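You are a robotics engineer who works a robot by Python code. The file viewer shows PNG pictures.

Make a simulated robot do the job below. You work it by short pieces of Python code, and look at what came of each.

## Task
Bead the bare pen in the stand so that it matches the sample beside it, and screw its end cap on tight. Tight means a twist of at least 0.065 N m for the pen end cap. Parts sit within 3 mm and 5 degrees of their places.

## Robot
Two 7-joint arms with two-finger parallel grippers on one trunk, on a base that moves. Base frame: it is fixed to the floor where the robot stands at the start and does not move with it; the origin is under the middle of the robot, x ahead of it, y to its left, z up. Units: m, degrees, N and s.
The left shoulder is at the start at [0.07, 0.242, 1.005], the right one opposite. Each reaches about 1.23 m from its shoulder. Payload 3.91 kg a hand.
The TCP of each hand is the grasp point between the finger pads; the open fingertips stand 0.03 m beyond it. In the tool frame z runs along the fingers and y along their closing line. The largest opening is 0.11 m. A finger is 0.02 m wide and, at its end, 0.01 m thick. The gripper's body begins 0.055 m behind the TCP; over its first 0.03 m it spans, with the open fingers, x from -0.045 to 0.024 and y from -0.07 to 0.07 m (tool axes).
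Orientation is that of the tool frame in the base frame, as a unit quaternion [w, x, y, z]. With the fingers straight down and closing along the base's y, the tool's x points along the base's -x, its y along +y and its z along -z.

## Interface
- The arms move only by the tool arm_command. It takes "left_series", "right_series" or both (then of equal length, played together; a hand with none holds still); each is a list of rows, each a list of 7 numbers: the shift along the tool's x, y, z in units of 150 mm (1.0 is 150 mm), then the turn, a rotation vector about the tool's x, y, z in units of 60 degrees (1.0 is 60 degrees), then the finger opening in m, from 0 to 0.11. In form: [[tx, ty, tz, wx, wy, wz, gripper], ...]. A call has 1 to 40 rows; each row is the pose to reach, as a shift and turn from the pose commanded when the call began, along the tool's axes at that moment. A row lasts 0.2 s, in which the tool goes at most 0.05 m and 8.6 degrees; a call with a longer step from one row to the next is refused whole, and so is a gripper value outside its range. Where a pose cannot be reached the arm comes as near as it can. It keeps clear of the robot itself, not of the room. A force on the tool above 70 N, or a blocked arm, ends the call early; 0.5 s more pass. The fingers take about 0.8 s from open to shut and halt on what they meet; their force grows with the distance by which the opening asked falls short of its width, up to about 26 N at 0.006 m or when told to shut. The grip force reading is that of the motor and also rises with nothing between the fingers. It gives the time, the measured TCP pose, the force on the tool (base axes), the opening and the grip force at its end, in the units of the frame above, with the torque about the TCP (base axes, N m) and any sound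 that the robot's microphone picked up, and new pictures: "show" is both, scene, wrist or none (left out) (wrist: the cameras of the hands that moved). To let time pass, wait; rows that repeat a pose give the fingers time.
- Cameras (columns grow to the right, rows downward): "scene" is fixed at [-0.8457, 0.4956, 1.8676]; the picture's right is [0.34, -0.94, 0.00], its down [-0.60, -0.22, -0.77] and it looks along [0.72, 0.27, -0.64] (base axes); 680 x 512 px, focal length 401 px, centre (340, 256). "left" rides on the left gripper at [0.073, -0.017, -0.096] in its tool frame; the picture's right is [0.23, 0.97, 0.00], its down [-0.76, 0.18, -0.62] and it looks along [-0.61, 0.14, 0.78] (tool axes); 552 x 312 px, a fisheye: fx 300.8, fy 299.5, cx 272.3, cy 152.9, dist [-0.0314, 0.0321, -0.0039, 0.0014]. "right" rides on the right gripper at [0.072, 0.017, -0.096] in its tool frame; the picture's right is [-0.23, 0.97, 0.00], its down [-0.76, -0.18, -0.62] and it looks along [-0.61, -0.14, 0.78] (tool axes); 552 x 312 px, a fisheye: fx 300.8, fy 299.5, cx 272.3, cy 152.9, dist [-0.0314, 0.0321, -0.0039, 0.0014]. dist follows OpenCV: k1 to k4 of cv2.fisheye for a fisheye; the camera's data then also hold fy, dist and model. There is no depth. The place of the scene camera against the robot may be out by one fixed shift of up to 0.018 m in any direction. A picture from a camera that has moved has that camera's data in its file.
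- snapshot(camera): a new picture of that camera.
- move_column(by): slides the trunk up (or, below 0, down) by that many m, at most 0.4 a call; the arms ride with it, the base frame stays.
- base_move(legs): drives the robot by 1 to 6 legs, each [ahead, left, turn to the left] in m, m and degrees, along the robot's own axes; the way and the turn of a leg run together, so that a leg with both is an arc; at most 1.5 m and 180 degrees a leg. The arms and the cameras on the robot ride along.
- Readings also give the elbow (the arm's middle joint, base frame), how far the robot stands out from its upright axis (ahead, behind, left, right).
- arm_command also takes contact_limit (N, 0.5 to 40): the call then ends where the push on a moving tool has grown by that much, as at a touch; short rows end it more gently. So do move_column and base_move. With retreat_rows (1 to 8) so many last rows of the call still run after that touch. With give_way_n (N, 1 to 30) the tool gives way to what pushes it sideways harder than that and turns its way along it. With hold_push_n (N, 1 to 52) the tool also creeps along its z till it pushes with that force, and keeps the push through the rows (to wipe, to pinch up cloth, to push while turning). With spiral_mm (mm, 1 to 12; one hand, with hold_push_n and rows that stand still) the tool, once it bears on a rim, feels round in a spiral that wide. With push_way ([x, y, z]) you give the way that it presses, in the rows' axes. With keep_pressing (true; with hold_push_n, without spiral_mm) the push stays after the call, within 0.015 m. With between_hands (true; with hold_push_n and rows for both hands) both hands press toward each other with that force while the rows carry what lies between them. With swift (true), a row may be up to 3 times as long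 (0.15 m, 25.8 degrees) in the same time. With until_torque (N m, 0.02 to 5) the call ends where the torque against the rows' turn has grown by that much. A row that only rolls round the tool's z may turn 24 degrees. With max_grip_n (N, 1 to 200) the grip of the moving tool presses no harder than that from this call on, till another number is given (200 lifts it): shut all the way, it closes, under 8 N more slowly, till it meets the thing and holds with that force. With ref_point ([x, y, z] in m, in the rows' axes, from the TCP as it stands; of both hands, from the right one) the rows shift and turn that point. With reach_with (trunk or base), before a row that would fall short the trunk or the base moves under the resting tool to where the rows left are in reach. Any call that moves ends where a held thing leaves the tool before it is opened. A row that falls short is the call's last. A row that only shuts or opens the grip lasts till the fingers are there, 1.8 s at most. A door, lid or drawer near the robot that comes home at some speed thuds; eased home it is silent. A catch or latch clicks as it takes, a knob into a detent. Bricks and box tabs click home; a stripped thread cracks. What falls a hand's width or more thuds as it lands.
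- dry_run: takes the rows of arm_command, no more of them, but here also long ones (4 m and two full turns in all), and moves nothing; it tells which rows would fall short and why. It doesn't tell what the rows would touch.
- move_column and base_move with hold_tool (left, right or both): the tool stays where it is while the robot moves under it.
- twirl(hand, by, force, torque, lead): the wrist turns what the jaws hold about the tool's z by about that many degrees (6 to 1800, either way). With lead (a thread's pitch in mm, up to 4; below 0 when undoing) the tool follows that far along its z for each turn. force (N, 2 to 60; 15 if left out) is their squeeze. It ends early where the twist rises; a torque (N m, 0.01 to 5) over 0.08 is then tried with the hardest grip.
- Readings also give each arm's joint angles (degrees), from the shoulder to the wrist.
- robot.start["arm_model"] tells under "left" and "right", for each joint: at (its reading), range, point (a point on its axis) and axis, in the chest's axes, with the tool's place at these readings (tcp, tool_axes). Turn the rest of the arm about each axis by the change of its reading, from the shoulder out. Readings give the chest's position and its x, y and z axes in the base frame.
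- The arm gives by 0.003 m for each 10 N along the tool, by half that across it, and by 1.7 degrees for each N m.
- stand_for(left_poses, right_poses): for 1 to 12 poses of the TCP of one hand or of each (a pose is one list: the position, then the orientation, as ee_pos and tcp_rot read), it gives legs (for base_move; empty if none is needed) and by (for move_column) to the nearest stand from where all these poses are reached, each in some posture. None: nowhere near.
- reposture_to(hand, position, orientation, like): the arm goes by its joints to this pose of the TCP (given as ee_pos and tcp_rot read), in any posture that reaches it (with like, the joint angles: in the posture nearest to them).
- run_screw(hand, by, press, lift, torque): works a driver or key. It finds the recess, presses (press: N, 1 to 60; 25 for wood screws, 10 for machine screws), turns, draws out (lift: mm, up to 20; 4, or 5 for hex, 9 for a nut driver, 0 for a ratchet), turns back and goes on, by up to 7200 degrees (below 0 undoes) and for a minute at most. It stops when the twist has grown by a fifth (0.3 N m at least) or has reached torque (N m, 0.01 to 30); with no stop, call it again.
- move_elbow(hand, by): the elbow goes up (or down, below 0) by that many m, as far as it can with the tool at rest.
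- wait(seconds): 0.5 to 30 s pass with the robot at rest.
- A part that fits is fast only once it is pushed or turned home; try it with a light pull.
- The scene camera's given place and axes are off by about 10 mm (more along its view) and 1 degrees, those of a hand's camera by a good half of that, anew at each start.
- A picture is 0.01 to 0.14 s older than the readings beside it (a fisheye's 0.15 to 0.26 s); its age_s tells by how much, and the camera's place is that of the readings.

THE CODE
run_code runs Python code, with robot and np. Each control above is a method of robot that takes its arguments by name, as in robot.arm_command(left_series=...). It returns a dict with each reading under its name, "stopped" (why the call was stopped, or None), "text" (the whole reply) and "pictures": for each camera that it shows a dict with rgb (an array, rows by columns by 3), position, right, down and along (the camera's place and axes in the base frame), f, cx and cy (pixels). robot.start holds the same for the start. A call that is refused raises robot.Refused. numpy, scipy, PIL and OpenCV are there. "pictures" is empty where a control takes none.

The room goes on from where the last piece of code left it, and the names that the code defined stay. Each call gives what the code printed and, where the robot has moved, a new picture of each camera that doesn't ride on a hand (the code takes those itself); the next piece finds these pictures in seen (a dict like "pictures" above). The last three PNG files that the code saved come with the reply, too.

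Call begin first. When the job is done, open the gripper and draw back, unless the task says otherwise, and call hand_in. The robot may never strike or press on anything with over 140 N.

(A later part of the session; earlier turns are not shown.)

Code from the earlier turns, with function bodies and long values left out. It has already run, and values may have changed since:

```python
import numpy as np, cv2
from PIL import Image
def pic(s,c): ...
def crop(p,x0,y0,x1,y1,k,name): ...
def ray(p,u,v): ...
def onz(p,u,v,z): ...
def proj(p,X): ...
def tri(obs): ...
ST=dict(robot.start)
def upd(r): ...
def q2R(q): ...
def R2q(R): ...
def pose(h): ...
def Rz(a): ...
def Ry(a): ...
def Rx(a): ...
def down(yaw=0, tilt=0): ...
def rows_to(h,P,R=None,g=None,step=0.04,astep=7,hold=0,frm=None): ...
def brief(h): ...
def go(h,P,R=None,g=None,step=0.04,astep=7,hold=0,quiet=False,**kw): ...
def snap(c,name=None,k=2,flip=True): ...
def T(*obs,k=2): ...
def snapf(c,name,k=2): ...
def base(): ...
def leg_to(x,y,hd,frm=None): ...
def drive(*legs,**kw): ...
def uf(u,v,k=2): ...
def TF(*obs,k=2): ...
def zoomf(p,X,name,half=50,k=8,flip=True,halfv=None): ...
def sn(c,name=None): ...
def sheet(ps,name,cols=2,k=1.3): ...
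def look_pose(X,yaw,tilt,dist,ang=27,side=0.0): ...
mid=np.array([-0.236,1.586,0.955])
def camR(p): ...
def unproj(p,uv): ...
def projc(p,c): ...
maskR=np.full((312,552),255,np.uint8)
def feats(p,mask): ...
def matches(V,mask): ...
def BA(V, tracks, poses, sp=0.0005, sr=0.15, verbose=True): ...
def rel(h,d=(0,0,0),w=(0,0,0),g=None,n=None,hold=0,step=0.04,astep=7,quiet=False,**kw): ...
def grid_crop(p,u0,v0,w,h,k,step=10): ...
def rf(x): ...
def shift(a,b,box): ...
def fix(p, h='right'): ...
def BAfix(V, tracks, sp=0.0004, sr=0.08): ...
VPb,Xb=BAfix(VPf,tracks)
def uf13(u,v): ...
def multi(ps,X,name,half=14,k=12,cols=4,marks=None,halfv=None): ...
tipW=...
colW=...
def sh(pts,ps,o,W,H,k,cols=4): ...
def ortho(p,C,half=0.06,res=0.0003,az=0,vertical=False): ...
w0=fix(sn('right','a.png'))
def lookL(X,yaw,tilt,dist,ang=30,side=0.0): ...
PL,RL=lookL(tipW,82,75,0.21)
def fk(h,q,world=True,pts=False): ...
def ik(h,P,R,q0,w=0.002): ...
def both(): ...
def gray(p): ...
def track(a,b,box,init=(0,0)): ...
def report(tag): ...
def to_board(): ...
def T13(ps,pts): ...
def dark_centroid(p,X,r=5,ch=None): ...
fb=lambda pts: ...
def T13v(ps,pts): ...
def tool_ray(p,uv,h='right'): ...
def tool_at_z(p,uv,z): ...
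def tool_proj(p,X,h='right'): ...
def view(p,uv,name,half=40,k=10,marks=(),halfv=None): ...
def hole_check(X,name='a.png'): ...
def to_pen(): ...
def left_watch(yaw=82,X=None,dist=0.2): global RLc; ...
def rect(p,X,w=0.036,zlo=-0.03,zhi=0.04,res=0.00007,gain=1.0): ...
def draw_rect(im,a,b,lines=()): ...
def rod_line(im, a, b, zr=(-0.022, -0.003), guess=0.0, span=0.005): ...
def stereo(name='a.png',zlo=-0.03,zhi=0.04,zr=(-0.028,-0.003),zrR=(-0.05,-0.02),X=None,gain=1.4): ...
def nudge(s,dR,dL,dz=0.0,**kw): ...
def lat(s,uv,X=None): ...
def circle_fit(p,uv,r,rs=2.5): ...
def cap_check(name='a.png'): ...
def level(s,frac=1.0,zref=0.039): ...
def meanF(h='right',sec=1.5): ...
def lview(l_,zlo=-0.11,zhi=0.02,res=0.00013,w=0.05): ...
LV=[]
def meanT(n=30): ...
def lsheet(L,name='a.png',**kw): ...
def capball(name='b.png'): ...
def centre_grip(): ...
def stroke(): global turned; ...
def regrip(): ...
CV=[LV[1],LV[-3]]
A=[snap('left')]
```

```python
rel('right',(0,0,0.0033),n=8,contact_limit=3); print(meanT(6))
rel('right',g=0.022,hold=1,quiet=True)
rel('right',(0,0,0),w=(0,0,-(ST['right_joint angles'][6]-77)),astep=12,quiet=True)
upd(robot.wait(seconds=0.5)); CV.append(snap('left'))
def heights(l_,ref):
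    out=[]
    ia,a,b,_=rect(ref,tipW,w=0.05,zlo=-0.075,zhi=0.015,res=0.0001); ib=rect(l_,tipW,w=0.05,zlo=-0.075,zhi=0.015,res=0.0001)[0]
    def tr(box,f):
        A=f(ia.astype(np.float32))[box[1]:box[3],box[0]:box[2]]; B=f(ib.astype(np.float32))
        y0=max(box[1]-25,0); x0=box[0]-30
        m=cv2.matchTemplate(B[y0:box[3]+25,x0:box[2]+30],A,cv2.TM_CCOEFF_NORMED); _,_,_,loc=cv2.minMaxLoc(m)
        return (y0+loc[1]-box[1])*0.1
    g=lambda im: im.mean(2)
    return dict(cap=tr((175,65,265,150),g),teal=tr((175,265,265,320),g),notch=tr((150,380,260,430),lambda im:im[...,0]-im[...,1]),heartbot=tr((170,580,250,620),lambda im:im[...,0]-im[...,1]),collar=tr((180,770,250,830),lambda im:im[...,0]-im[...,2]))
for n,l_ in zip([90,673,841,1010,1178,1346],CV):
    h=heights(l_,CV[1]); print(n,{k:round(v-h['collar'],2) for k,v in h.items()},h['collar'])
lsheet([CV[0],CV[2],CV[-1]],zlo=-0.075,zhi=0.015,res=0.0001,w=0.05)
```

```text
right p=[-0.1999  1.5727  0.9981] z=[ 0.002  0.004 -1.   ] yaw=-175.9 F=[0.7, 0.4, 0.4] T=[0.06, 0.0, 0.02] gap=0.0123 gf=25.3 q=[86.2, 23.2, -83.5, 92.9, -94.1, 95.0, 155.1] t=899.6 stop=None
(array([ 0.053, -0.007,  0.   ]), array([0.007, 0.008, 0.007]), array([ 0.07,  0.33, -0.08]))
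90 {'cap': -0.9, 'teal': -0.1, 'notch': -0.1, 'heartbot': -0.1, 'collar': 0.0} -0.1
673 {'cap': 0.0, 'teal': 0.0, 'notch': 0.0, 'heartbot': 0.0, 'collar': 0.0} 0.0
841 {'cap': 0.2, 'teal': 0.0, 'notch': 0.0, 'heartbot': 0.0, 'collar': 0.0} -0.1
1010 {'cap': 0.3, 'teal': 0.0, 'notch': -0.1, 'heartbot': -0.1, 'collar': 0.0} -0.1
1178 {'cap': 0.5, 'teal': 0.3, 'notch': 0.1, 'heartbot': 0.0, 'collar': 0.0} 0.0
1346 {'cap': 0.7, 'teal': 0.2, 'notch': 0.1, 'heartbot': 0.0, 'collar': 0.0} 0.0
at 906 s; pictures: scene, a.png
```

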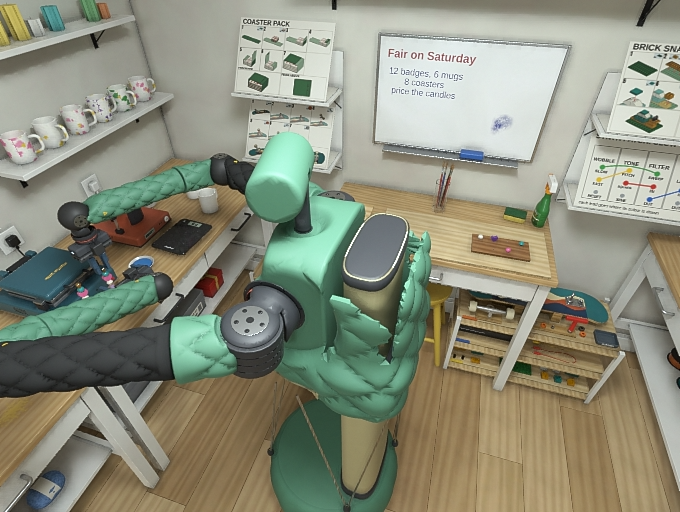

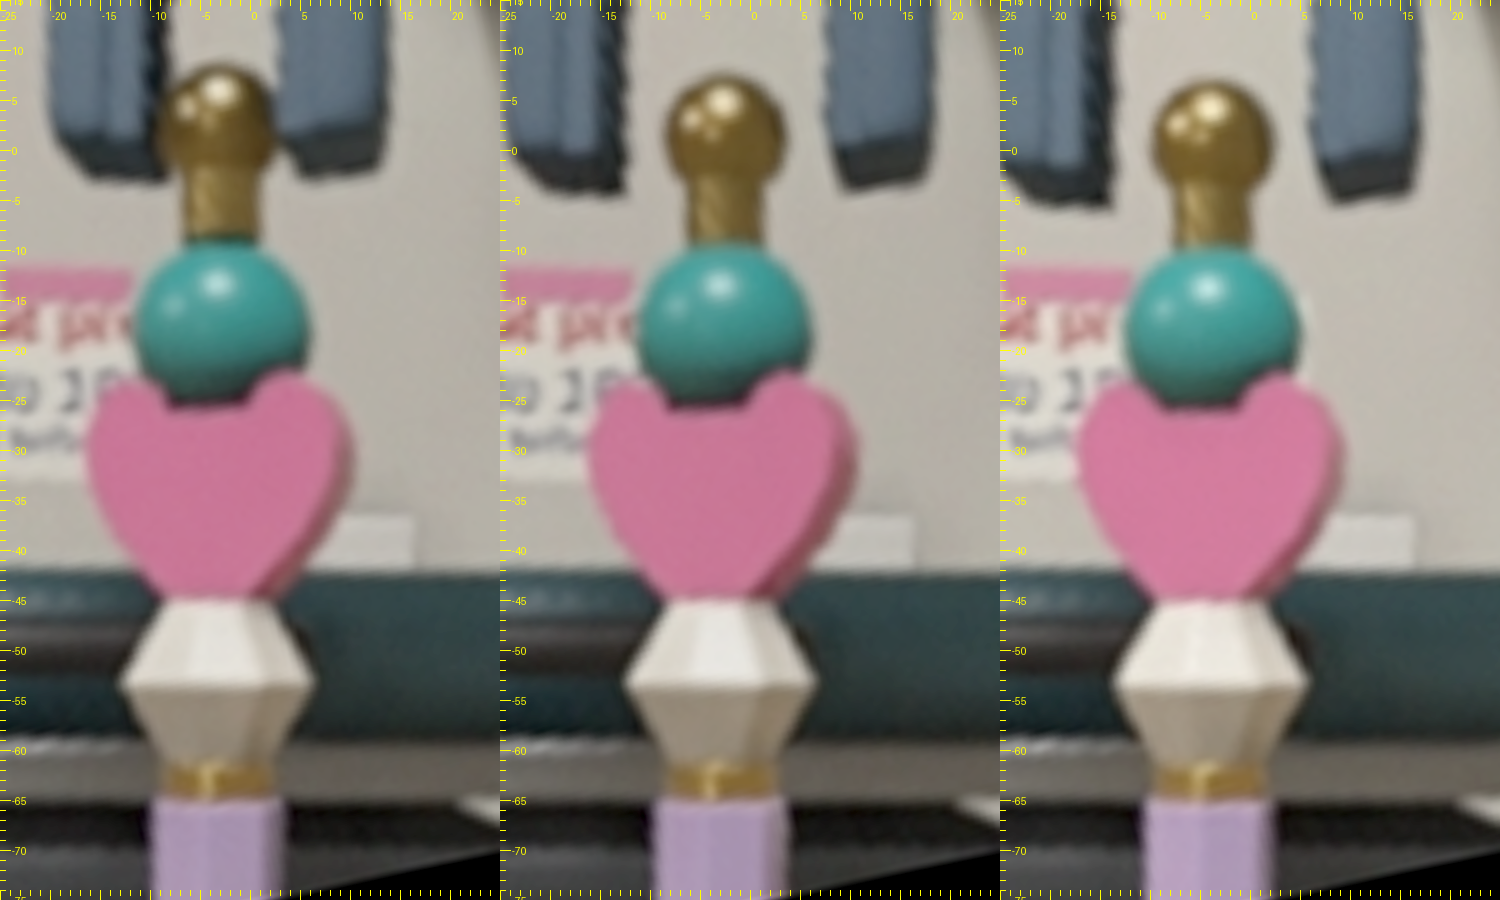

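```python
rel('right',(0,0,0),w=(0,0,-(ST['right_joint angles'][6]+13)),astep=12,quiet=True)
centre_grip(); LV.append(snap('left')); hit=stroke(); LV.append(snap('left'))
if not hit:
    regrip(); h=heights(CV[-1],CV[1]); print({k:round(v-h['collar'],2) for k,v in h.items()})
    LV.append(snap('left')); hit=stroke(); LV.append(snap('left'))
lsheet([LV[0],LV[-2],LV[-1]],zlo=-0.08,zhi=0.012,res=0.0001,w=0.05)
```

```text
ball px [263.42 133.15] 14.13 tool [-0.28 -1.52 24.48] [-0.1994  1.5749  0.9983] [-2.0e-04  2.5e-03 -1.0e+00]
ball px [264.75 131.25] 14.03 tool [ 0.42 -0.7  24.85] [-0.2     1.5736  0.9986] [-0.0013  0.002  -1.    ]
ball px [266.17 130.4 ] 14.02 tool [5.300e-01 2.000e-02 2.519e+01] [-0.1996  1.573   0.999 ] [ 0.      0.0025 -1.    ]
right p=[-0.2008  1.5748  0.9997] z=[ 0.004 -0.002 -1.   ] yaw=-7.8 F=[0.2, -0.5, 0.0] T=[-0.01, -0.05, 0.0] gap=0.0125 gf=21.8 q=[87.7, 23.2, -85.3, 92.6, -92.5, 93.9, -13.0] t=913.1 stop=None
turned 1374 (array([-0.016,  0.006,  0.004]), array([0.004, 0.005, 0.004]), array([-0.07,  0.13,  0.03])) None [-0.2007, 1.5743, 0.9996]
turned 1402 (array([-0.002,  0.002,  0.   ]), array([0.008, 0.007, 0.004]), array([-0.11,  0.05, -0.03])) None [-0.1996, 1.5733, 0.9996]
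turned 1430 (array([-0.001, -0.006,  0.012]), array([0.007, 0.005, 0.005]), array([ 0.06, -0.03,  0.01])) None [-0.1997, 1.5729, 1.0002]
turned 1458 (array([-0.007,  0.011,  0.015]), array([0.007, 0.01 , 0.006]), array([-0.12,  0.28,  0.05])) None [-0.1997, 1.5726, 0.9997]
turned 1486 (array([-0.037, -0.008,  0.012]), array([0.008, 0.005, 0.007]), array([ 0.46, -0.01,  0.33])) None [-0.2001, 1.5729, 0.999]
turned 1515 (array([-0.002, -0.006,  0.007]), array([0.008, 0.004, 0.006]), array([-0.01, -0.36,  0.03])) None [-0.2002, 1.573, 0.9995]
ball px [263.68 128.49] 14.07 tool [ 1.49 -0.99 25.78] [-0.1987  1.573   0.9996] [ 0.0027  0.0026 -1.    ]
ball px [266.24 129.28] 13.94 tool [ 0.85  0.12 25.66] [-0.1989  1.572   0.9995] [ 0.0024  0.0033 -1.    ]
ball px [265.8  131.35] 13.9 tool [-0.46 -0.41 25.92] [-0.2003  1.5722  0.9997] [ 0.0011  0.0026 -1.    ]
right p=[-0.2017  1.572   0.9992] z=[ 0.006 -0.004 -1.   ] yaw=-7.9 F=[-0.3, -0.4, 0.6] T=[0.02, 0.01, 0.0] gap=0.0122 gf=20.6 q=[86.9, 23.1, -84.3, 92.7, -93.3, 94.8, -12.8] t=972.0 stop=None
{'cap': 0.4, 'teal': 0.0, 'notch': -0.2, 'heartbot': -0.1, 'collar': 0.0}
turned 1543 (array([-0.018,  0.008,  0.012]), array([0.007, 0.006, 0.005]), array([-0.02, -0.15, -0.03])) None [-0.2018, 1.5724, 0.9998]
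turned 1571 (array([ 0.003, -0.023,  0.009]), array([0.005, 0.004, 0.007]), array([ 0.43, -0.18,  1.86])) None [-0.201, 1.5718, 1.0012]
turned 1598 (array([ 0.003, -0.013,  0.002]), array([0.004, 0.006, 0.007]), array([0.54, 0.12, 1.89])) None [-0.2015, 1.5715, 1.0011]
turned 1627 (array([ 0.002, -0.013,  0.011]), array([0.008, 0.006, 0.005]), array([0.36, 0.01, 1.54])) None [-0.2013, 1.5714, 0.9996]
turned 1655 (array([-0.004, -0.01 ,  0.017]), array([0.006, 0.006, 0.006]), array([ 0.46, -0.06,  1.81])) None [-0.2017, 1.5714, 0.9995]
turned 1683 (array([-0.011, -0.005,  0.012]), array([0.005, 0.006, 0.004]), array([-0.05, -0.45,  0.01])) None [-0.2014, 1.5727, 1.0001]
at 1020 s; pictures: scene, b.png, a.png
```

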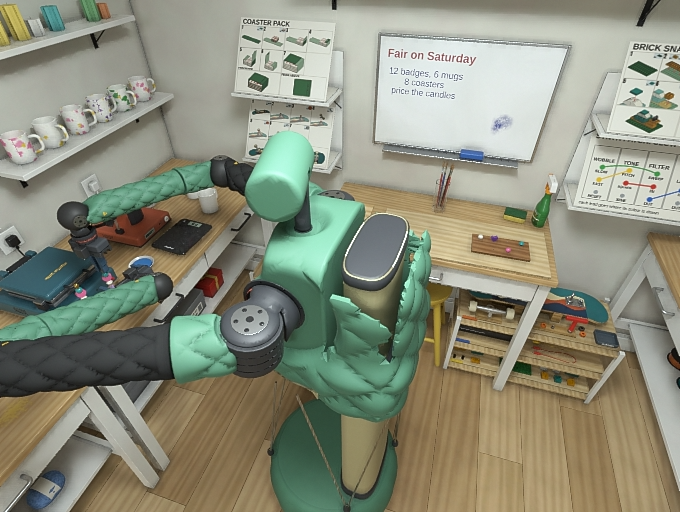

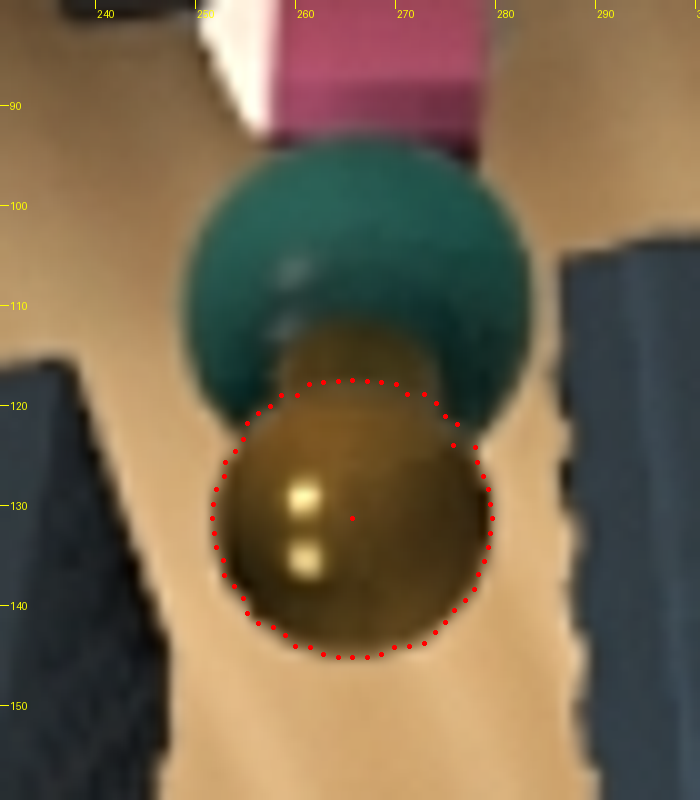

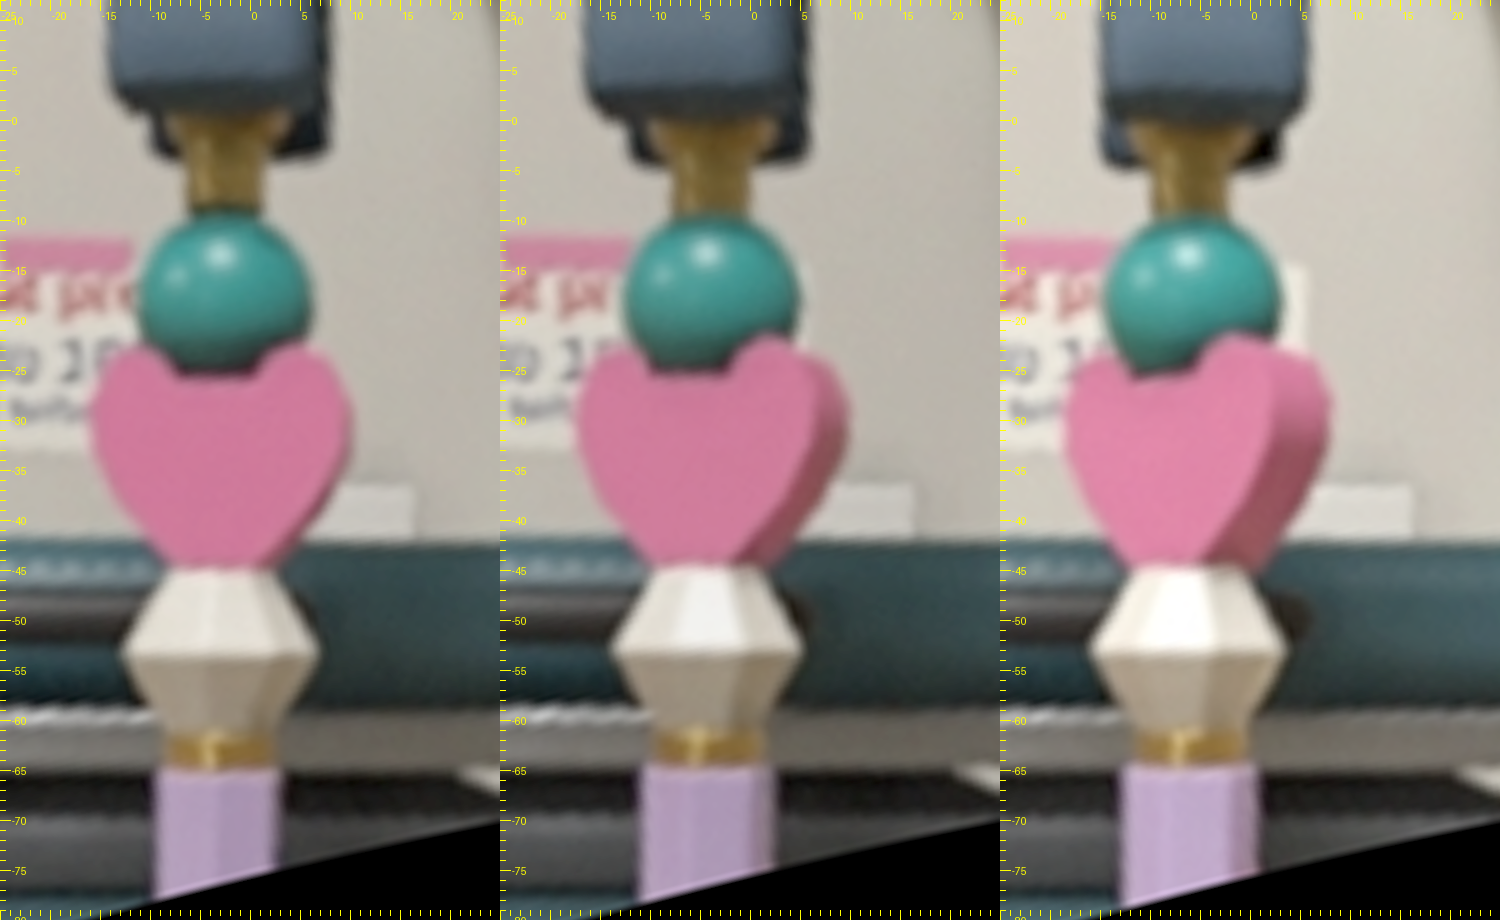

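```python
rel('right',g=0.024,hold=1,quiet=True)
rel('right',(0,0,-0.04),step=0.01)
rel('right',(0,0,0),w=(0,0,-(ST['right_joint angles'][6]+13)),astep=12,g=0.08)
r_,l_=both(); rf_=fix(r_)
S=Image.new('RGB',(1104,1248))
S.paste(Image.fromarray(LV[0]['rgb'][::-1,::-1]).resize((1104,624),Image.BICUBIC),(0,0)); S.paste(Image.fromarray(l_['rgb'][::-1,::-1]).resize((1104,624),Image.BICUBIC),(0,624)); S.save('a.png')
Image.fromarray(np.hstack([ortho(w0,[-0.21,1.575,0.818],0.07,0.0002),ortho(rf_,[-0.21,1.575,0.818],0.07,0.0002)])).save('b.png')
view(r_,proj(rf_,colW),'c.png',half=50,k=9);
```

```text
right p=[-0.2024  1.5726  1.0406] z=[ 0.002  0.004 -1.   ] yaw=-175.9 F=[0.2, -0.4, 0.1] T=[0.02, -0.02, -0.02] gap=0.0243 gf=0.0 q=[87.9, 22.9, -81.6, 92.7, -92.5, 97.5, 155.3] t=1022.3 stop=None
right p=[-0.2004  1.573   1.0401] z=[ 0.002 -0.002 -1.   ] yaw=-7.6 F=[-0.5, 0.1, -0.3] T=[-0.01, -0.03, 0.0] gap=0.0797 gf=0.1 q=[88.7, 23.0, -82.7, 92.6, -91.4, 96.8, -13.1] t=1025.7 stop=None
at 1026 s; pictures: scene, a.png, b.png, c.png
```

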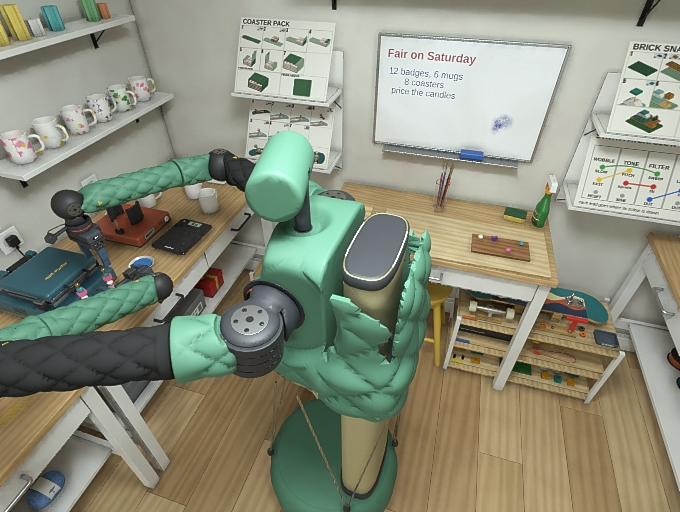

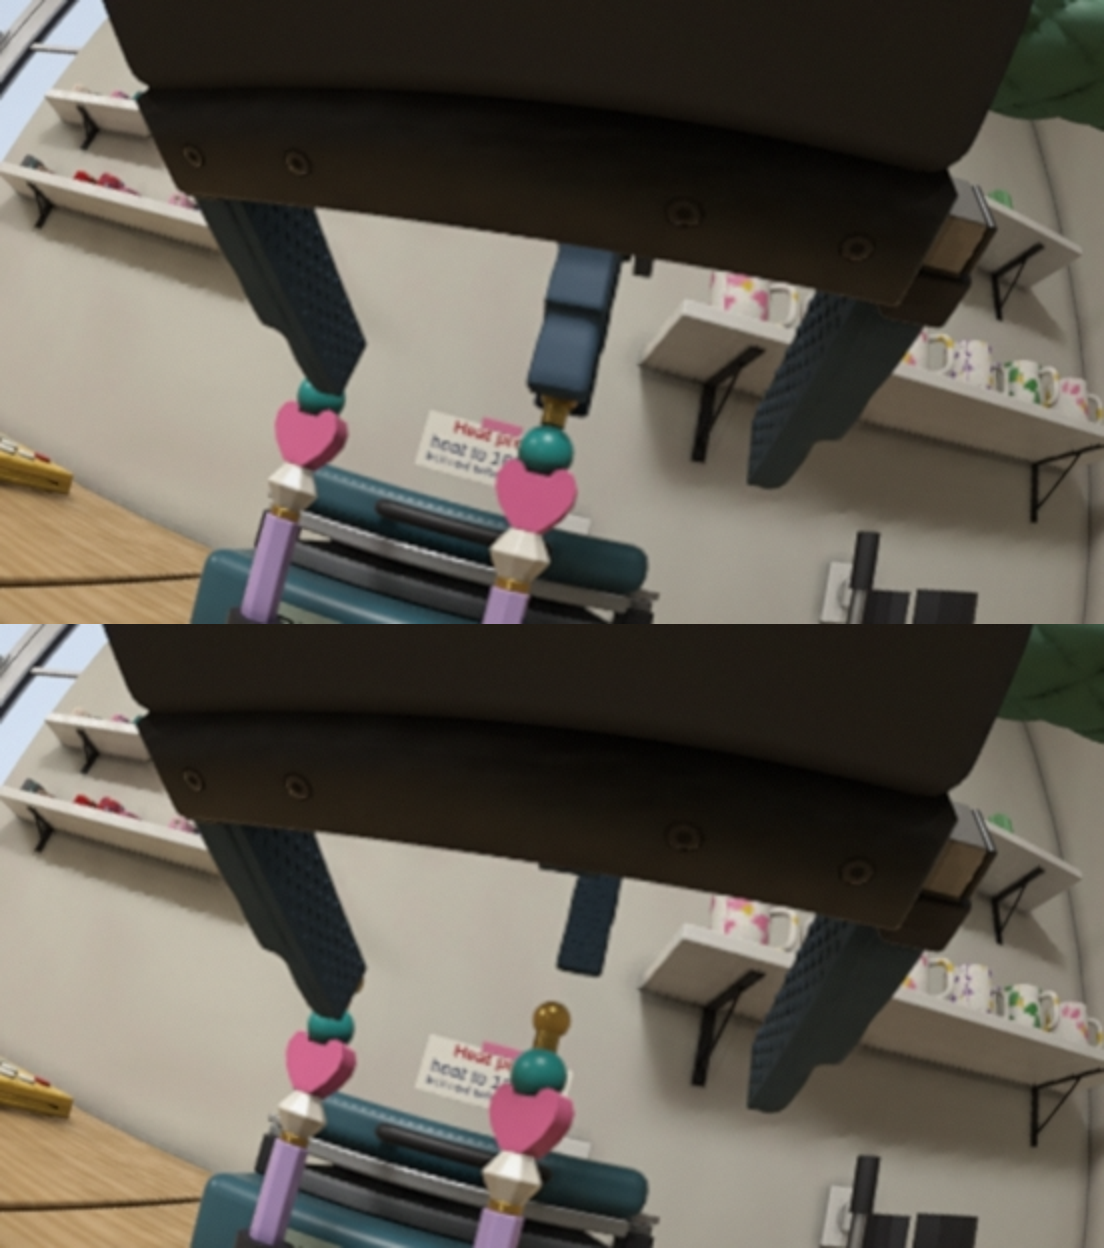

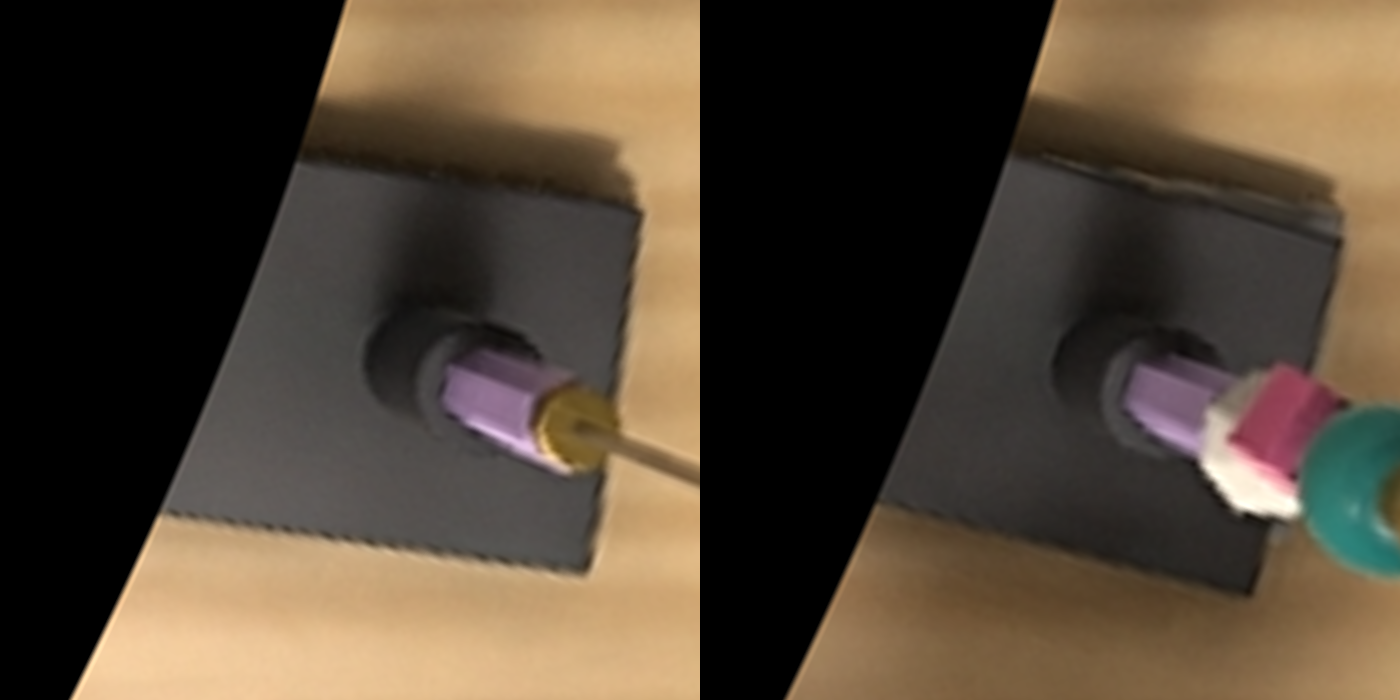

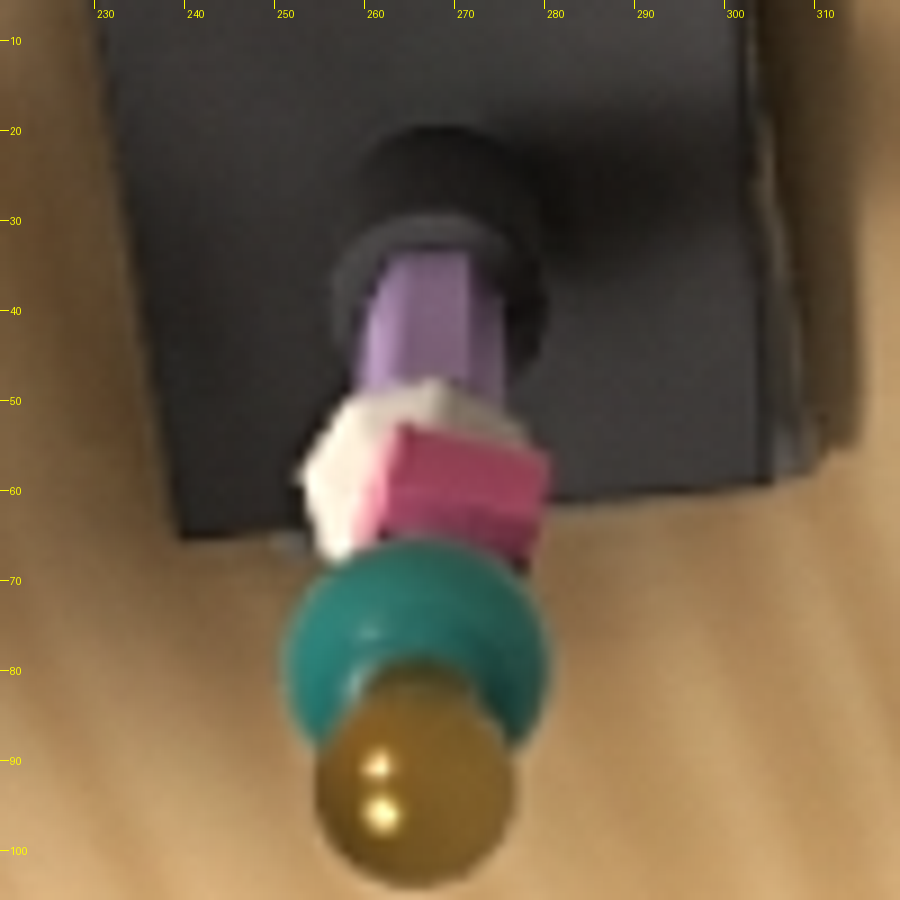

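```python
def left_park():
    P,R=pose('left'); go('left',P+[0,-0.03,0.06],RL); go('left',[-0.55,1.45,1.17],RL)
left_park()
def survey(plan=[(90,0,0.21),(120,20,0.22),(95,45,0.21),(60,25,0.22),(85,-15,0.2)]):
    V=[]
    P,R=pose('right'); go('right',[P[0],P[1],1.07],R,g=0.11,quiet=True)
    go('right',[-0.245,1.56,1.07],down(90),quiet=True)
    for yaw,tilt,dist in plan:
        P,R=look_pose(mid+[0,0,0.008],yaw,tilt,dist)
        if tilt>35: P=np.array([-0.245,1.495,0.99])
        go('right',P,R,quiet=True); V.append(fix(sn('right')))
    Vb,_=BAfix(V,matches(V,maskR)); return Vb
V2=survey()
sheet(V2[:4],'a.png')
Image.fromarray(np.hstack([ortho(VPb[7],[-0.245,1.58,0.818],0.12,0.0004),ortho(V2[4],[-0.245,1.58,0.818],0.12,0.0004)])).save('b.png')
```

```text
left p=[-0.2044  1.4609  1.0202] z=[ 0.132  0.958 -0.255] yaw=82.2 F=[-0.3, 0.4, 0.6] T=[0.05, -0.02, 0.03] gap=0.1099 gf=0.1 q=[100.0, 35.6, -114.6, 133.7, 6.3, -85.1, 108.8] t=1027.1 stop=None
left p=[-0.5495  1.4519  1.1698] z=[ 0.142  0.955 -0.26 ] yaw=81.6 F=[0.0, -0.3, -0.7] T=[0.01, 0.03, -0.03] gap=0.1099 gf=0.1 q=[122.8, 83.5, -117.3, 136.7, 27.8, -46.3, 73.8] t=1029.5 stop=None
med err 0.14326692283743642
[[-0.34 -0.11  0.72 -0.   -0.02  0.1 ]
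 [-0.2   0.03 -0.41  0.01 -0.01 -0.01]
 [ 0.5   0.06 -0.11 -0.05  0.   -0.07]
 [-0.   -0.02  0.21  0.   -0.01 -0.03]
 [ 0.05  0.05 -0.39  0.04  0.04 -0.02]]
at 1044 s; pictures: scene, a.png, b.png
```

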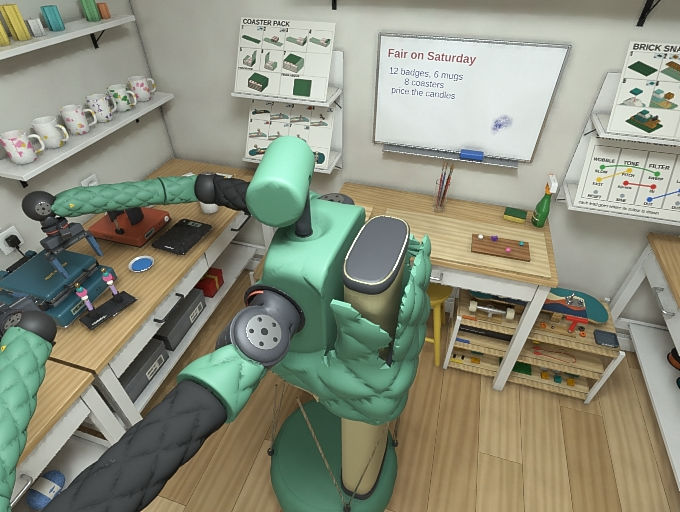

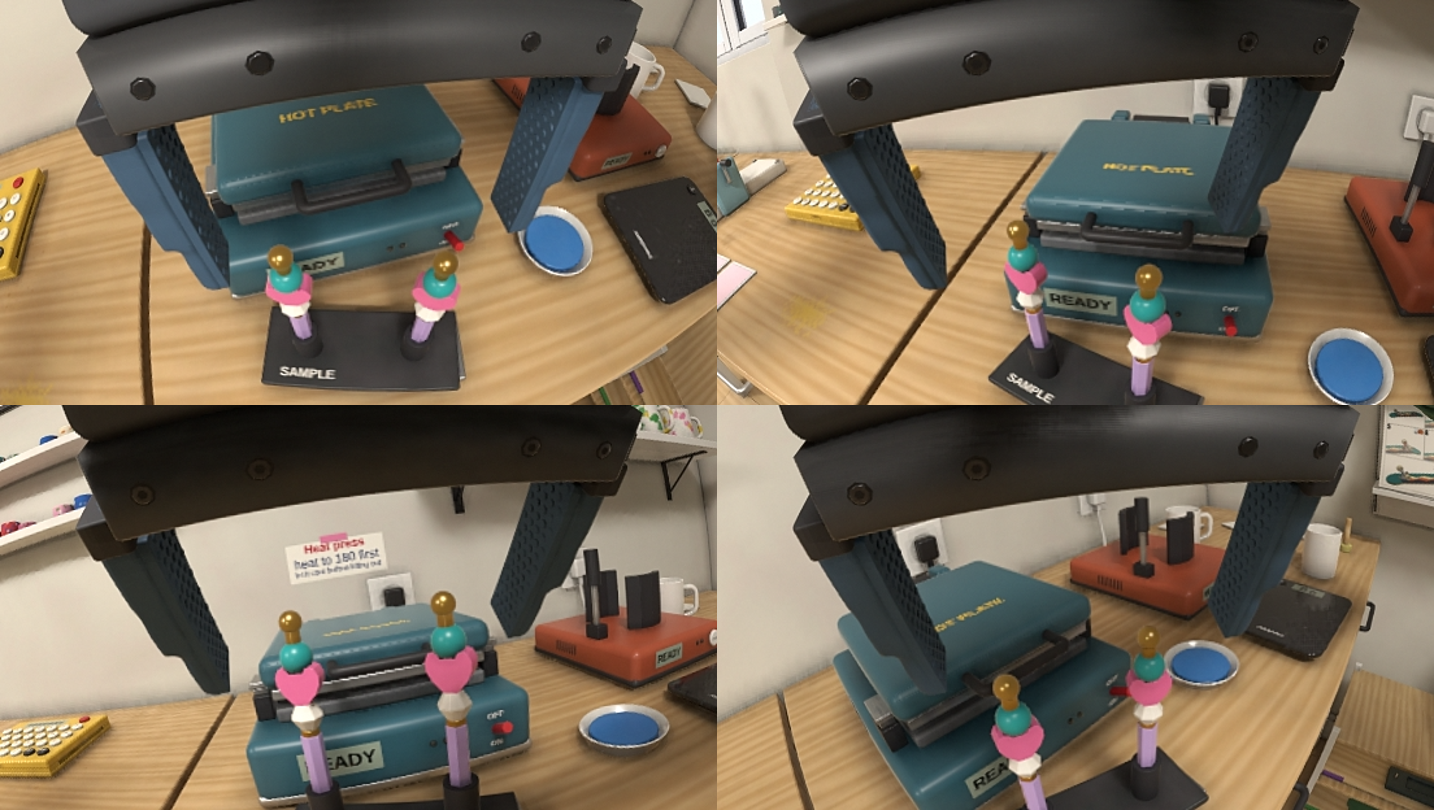

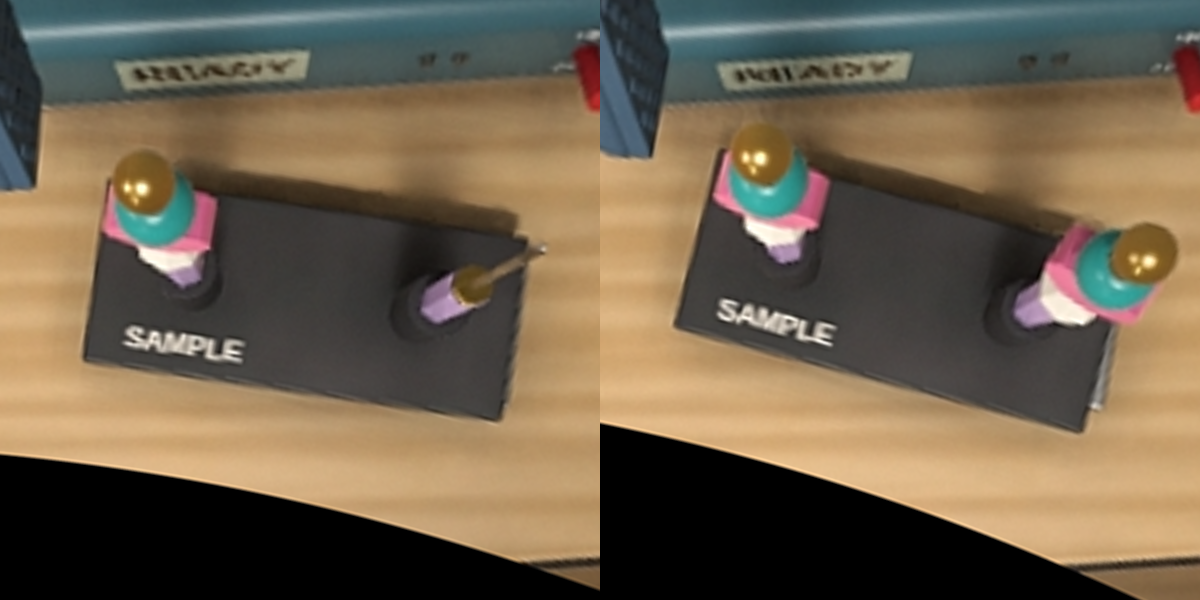

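```python
def ball3d(V,X,rad,rs=3.0):
    for it in range(2):
        ob=[]
        for p in V:
            uv=proj(p,X); r=rad/np.linalg.norm(X-p['position'])*300
            if not(15<uv[0]<537 and 15<uv[1]<300): continue
            c,r,pts=circle_fit(p,uv,r,rs if it==0 else 1.8); ob.append((p,*c))
        X,e=tri(ob)
    return X,np.array(e).tolist()
cS=T13v(V2,{0:(280,259),1:(1017,231),2:(289,621),3:(1005,688)}); cM=T13v(V2,{0:(445,263),1:(1149,277),2:(443,604),3:(1149,637)})
tS=T13v(V2,{0:(286,280),1:(1021,256),2:(297,659),3:(1012,718)}); tM=T13v(V2,{0:(440,281),1:(1148,306),2:(449,641),3:(1149,666)})
for nm,X,r in [('capS',cS,0.0065),('capM',cM,0.0065),('tealS',tS,0.0094),('tealM',tM,0.0094)]:
    Y,e=ball3d(V2[:4],X,r); print(nm,np.round(Y,4),e)
ims=[]
for X in (cS,cM):
    im,a,b,_=rect(V2[2],X,w=0.04,zlo=-0.125,zhi=0.012,res=0.00012); ims.append(np.array(draw_rect(im,a,b)))
Image.fromarray(np.hstack(ims)).save('a.png')
go('right',[-0.2,1.52,1.07],down(100,0))
P,R=look_pose([-0.17,1.565,0.815],150,25,0.22); print(P)
go('right',P+[0.02,-0.02,0.17],R)
go('right',P+[0.0,0,0.03],R)
e1=fix(sn('right','b.png')); view(e1,proj(e1,[-0.165,1.565,0.815]),None,half=70,halfv=50,k=8).rotate(180).save('c.png')
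```

```text
[-0.2859  1.5932  0.9743] [[1.0, 0.5], [0.2, 0.2], [0.0, -0.8], [-1.3, 0.5]]
[-0.2013  1.5723  0.9728] [[-0.6, 0.2], [0.0, -0.5], [0.6, -0.1], [0.2, 0.1]]
[-0.2863  1.5933  0.9527] [[0.9, 1.7], [-0.7, -1.3], [1.4, 0.7], [-1.5, -0.5]]
[-0.2007  1.5722  0.9519] [[-0.2, -0.1], [-0.2, 0.3], [0.7, -0.6], [-0.3, 0.4]]
capS [-0.2854  1.5938  0.9739] [[0.5, 0.0], [0.0, 0.3], [0.0, -0.5], [-0.7, 0.4]]
capM [-0.2014  1.572   0.973 ] [[-0.3, 0.7], [0.0, -0.0], [0.9, -0.5], [-0.8, -0.0]]
tealS [-0.286   1.5944  0.9523] [[0.7, 0.0], [-0.1, -0.4], [-0.1, -0.1], [-0.2, 0.6]]
tealM [-0.2011  1.5719  0.9521] [[-0.2, 0.1], [-0.0, -0.4], [0.6, -0.4], [-0.1, 0.6]]
right p=[-0.1993  1.5216  1.0689] z=[-0.     0.003 -1.   ] yaw=100.4 F=[0.2, 0.7, 0.4] T=[-0.01, -0.01, -0.01] gap=0.1098 gf=0.2 q=[90.4, 25.2, -80.9, 99.5, -88.6, 98.7, -116.0] t=1045.0 stop=None
[-0.11718679  1.52387124  0.89290369]
right p=[-0.0931  1.503   1.0633] z=[-0.366  0.215 -0.905] yaw=149.6 F=[0.2, -0.7, -0.1] T=[-0.03, 0.02, 0.01] gap=0.1098 gf=0.0 q=[82.8, 44.0, -73.9, 114.7, -95.0, 77.2, -169.7] t=1047.5 stop=None
right p=[-0.1215  1.5243  0.9242] z=[-0.365  0.209 -0.907] yaw=150.1 F=[-0.1, -1.2, -0.2] T=[0.0, 0.01, -0.02] gap=0.1098 gf=0.1 q=[76.6, 41.2, -81.4, 110.7, -103.7, 68.4, -170.9] t=1049.5 stop=None
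at 1050 s; pictures: scene, a.png, b.png, c.png
```

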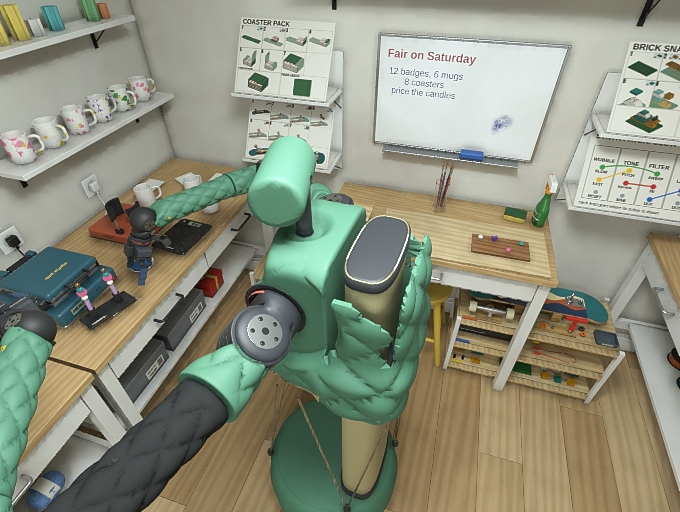

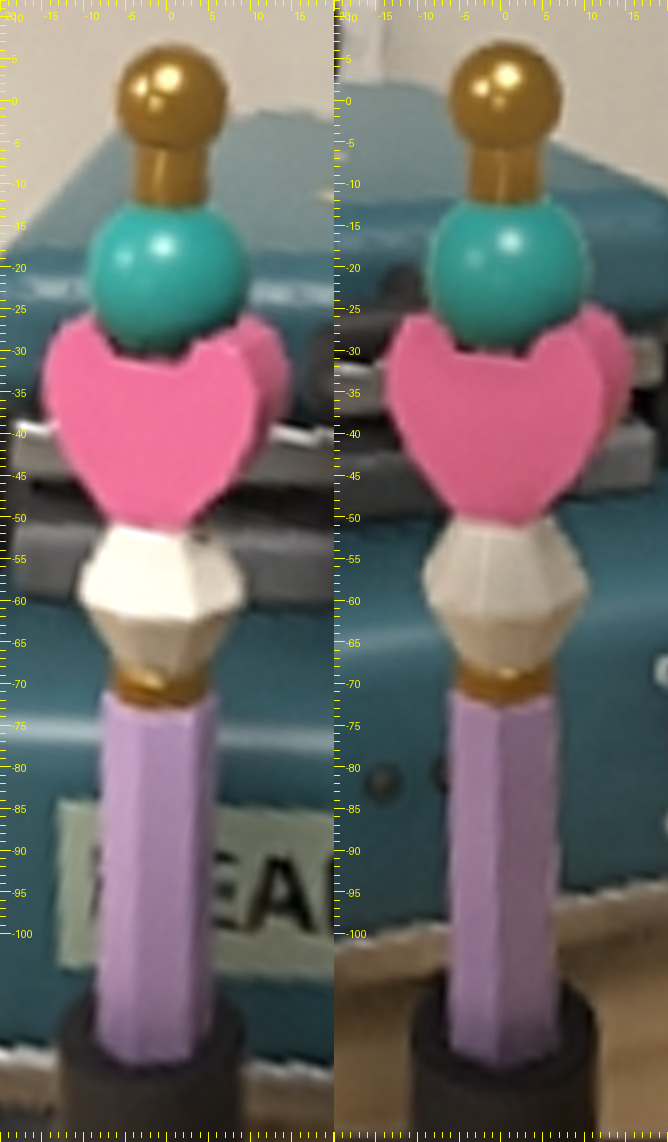

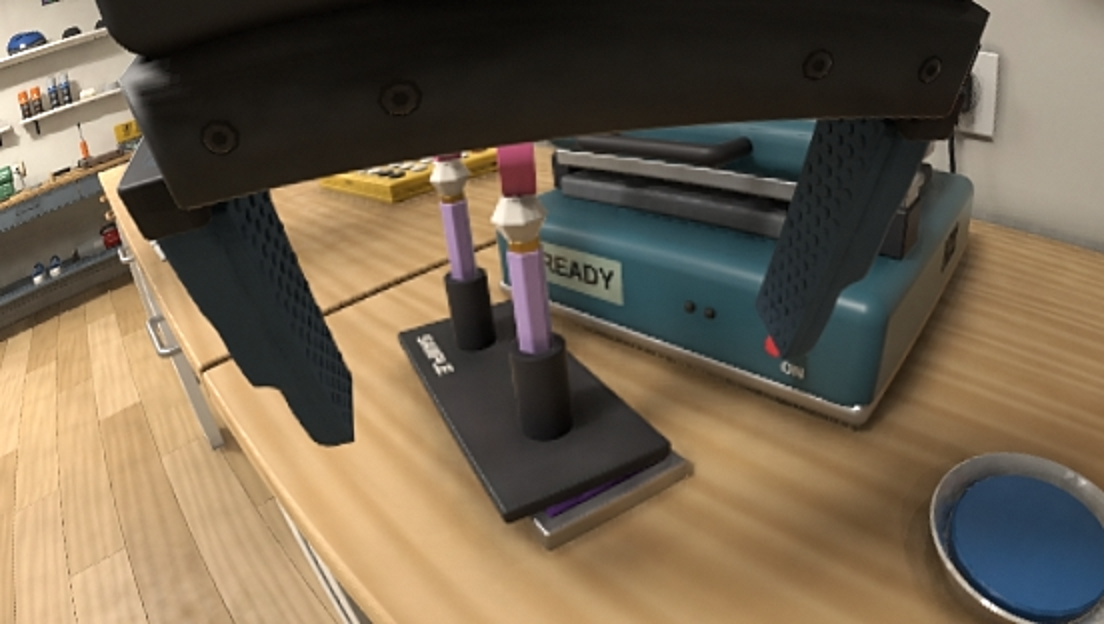

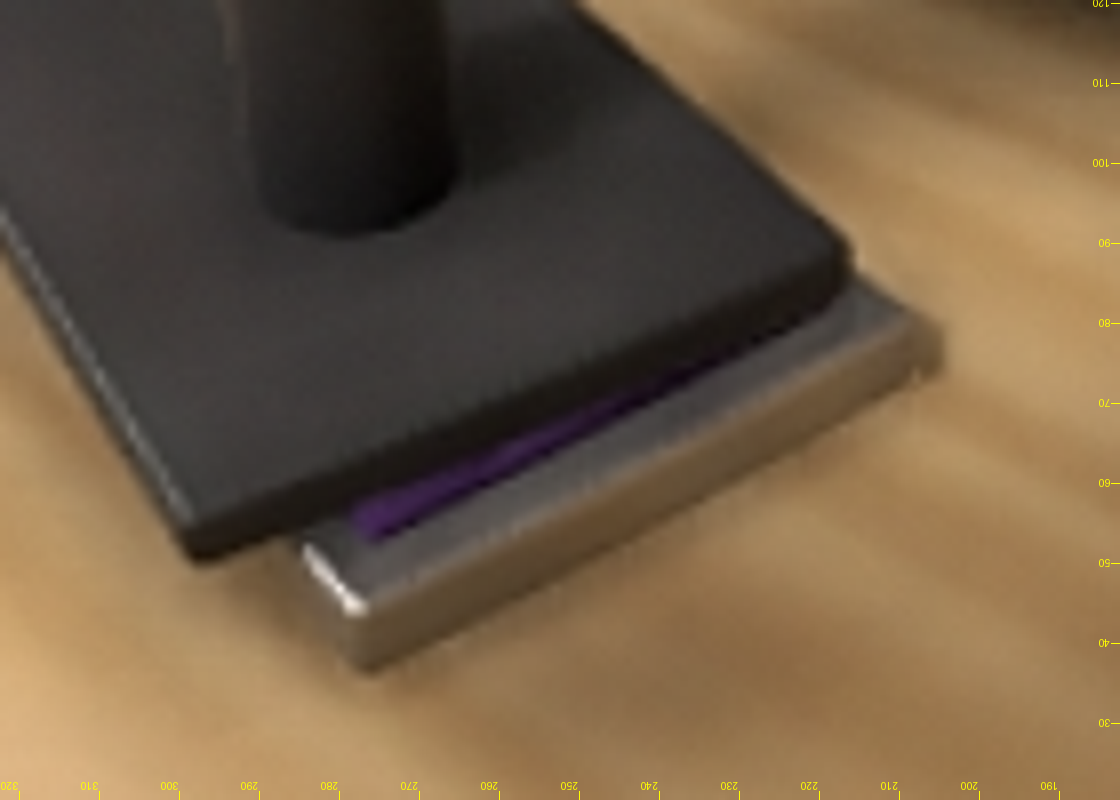

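```python
P,R=pose('right'); go('right',P+[0.02,-0.02,0.03],R); go('right',[-0.1,1.48,1.08],R); go('right',[-0.15,1.5,1.09],down(60))
print(len(LV))
for i,l_ in enumerate(LV):
    try:
        a=track(LV[0],l_,(385,55,415,105)); b=track(LV[0],l_,(280,18,305,42)); c=track(LV[0],l_,(120,55,160,80)) 
        print(i,'sample',np.round(a,2),'pen',np.round(b,2))
    except Exception as ex:
        try: print(i,'sample',np.round(track(LV[0],l_,(385,55,415,105)),2))
        except Exception: print(i,'x')
ims=[lview(l,zlo=-0.075,zhi=-0.02,res=0.00018,w=0.04) for l in LV]
W,Hh=ims[0].size; cols=6; S=Image.new('RGB',(W*cols,Hh*((len(ims)+cols-1)//cols)))
for i,im in enumerate(ims): S.paste(im,((i%cols)*W,(i//cols)*Hh))
S.save('a.png')
```

```text
right p=[-0.0989  1.5034  0.9533] z=[-0.367  0.209 -0.907] yaw=150.1 F=[-0.4, -0.2, -0.5] T=[0.01, 0.03, 0.0] gap=0.1098 gf=0.0 q=[77.8, 44.1, -80.2, 114.4, -101.9, 69.9, -170.3] t=1050.9 stop=None
right p=[-0.1015  1.482   1.0813] z=[-0.365  0.209 -0.907] yaw=150.1 F=[0.5, -0.7, 0.2] T=[-0.03, 0.01, -0.01] gap=0.1098 gf=0.1 q=[85.8, 44.3, -75.4, 117.0, -93.1, 77.2, -167.5] t=1052.2 stop=None
right p=[-0.1501  1.497   1.0872] z=[ 0.002 -0.008 -1.   ] yaw=60.0 F=[-0.1, 0.9, 0.0] T=[-0.02, 0.0, 0.01] gap=0.1098 gf=0.1 q=[92.0, 30.7, -81.1, 104.7, -85.9, 99.1, -75.4] t=1055.6 stop=None
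22
0 sample [0. 0.] pen [0. 0.]
1 sample [0.07 0.01] pen [ 0.23 -0.08]
2 sample [-0.12 -0.05] pen [-0.19 -0.21]
3 sample [-0.13  0.05] pen [ 0.05 -0.03]
4 sample [-0.44 -0.18] pen [-0.02 -0.14]
5 sample [-1.18 -0.44] pen [-1.25 -0.43]
6 sample [-1.24 -0.32] pen [-0.96  0.2 ]
7 sample [-4.59 -1.74] pen [-1.23  1.82]
8 sample [-4.62 -1.74] pen [-0.56  0.65]
9 sample [-4.59 -1.83] pen [-0.16 -0.18]
10 sample [-4.68 -1.64] pen [-0.44  0.21]
11 sample [-1.47 -0.58] pen [-0.46 -0.28]
12 sample [-1.6  -0.64] pen [-0.84 -0.43]
13 sample [-1.17 -0.51] pen [1.41 0.12]
14 sample [-1.17 -0.54] pen [0.89 0.98]
15 sample [-0.66 -0.49] pen [1.72 0.86]
16 sample [-3.5  -1.39] pen [1.4  0.04]
17 sample [-1.54 -0.65] pen [ 1.51 -0.  ]
18 sample [-3.69 -1.4 ] pen [1.14 1.15]
19 sample [-0.9 -0.7] pen [3.09 1.61]
20 sample [-4.33 -1.51] pen [1.77 0.7 ]
21 sample [-1.31 -0.74] pen [4.43 1.39]
at 1056 s; pictures: scene, a.png
```

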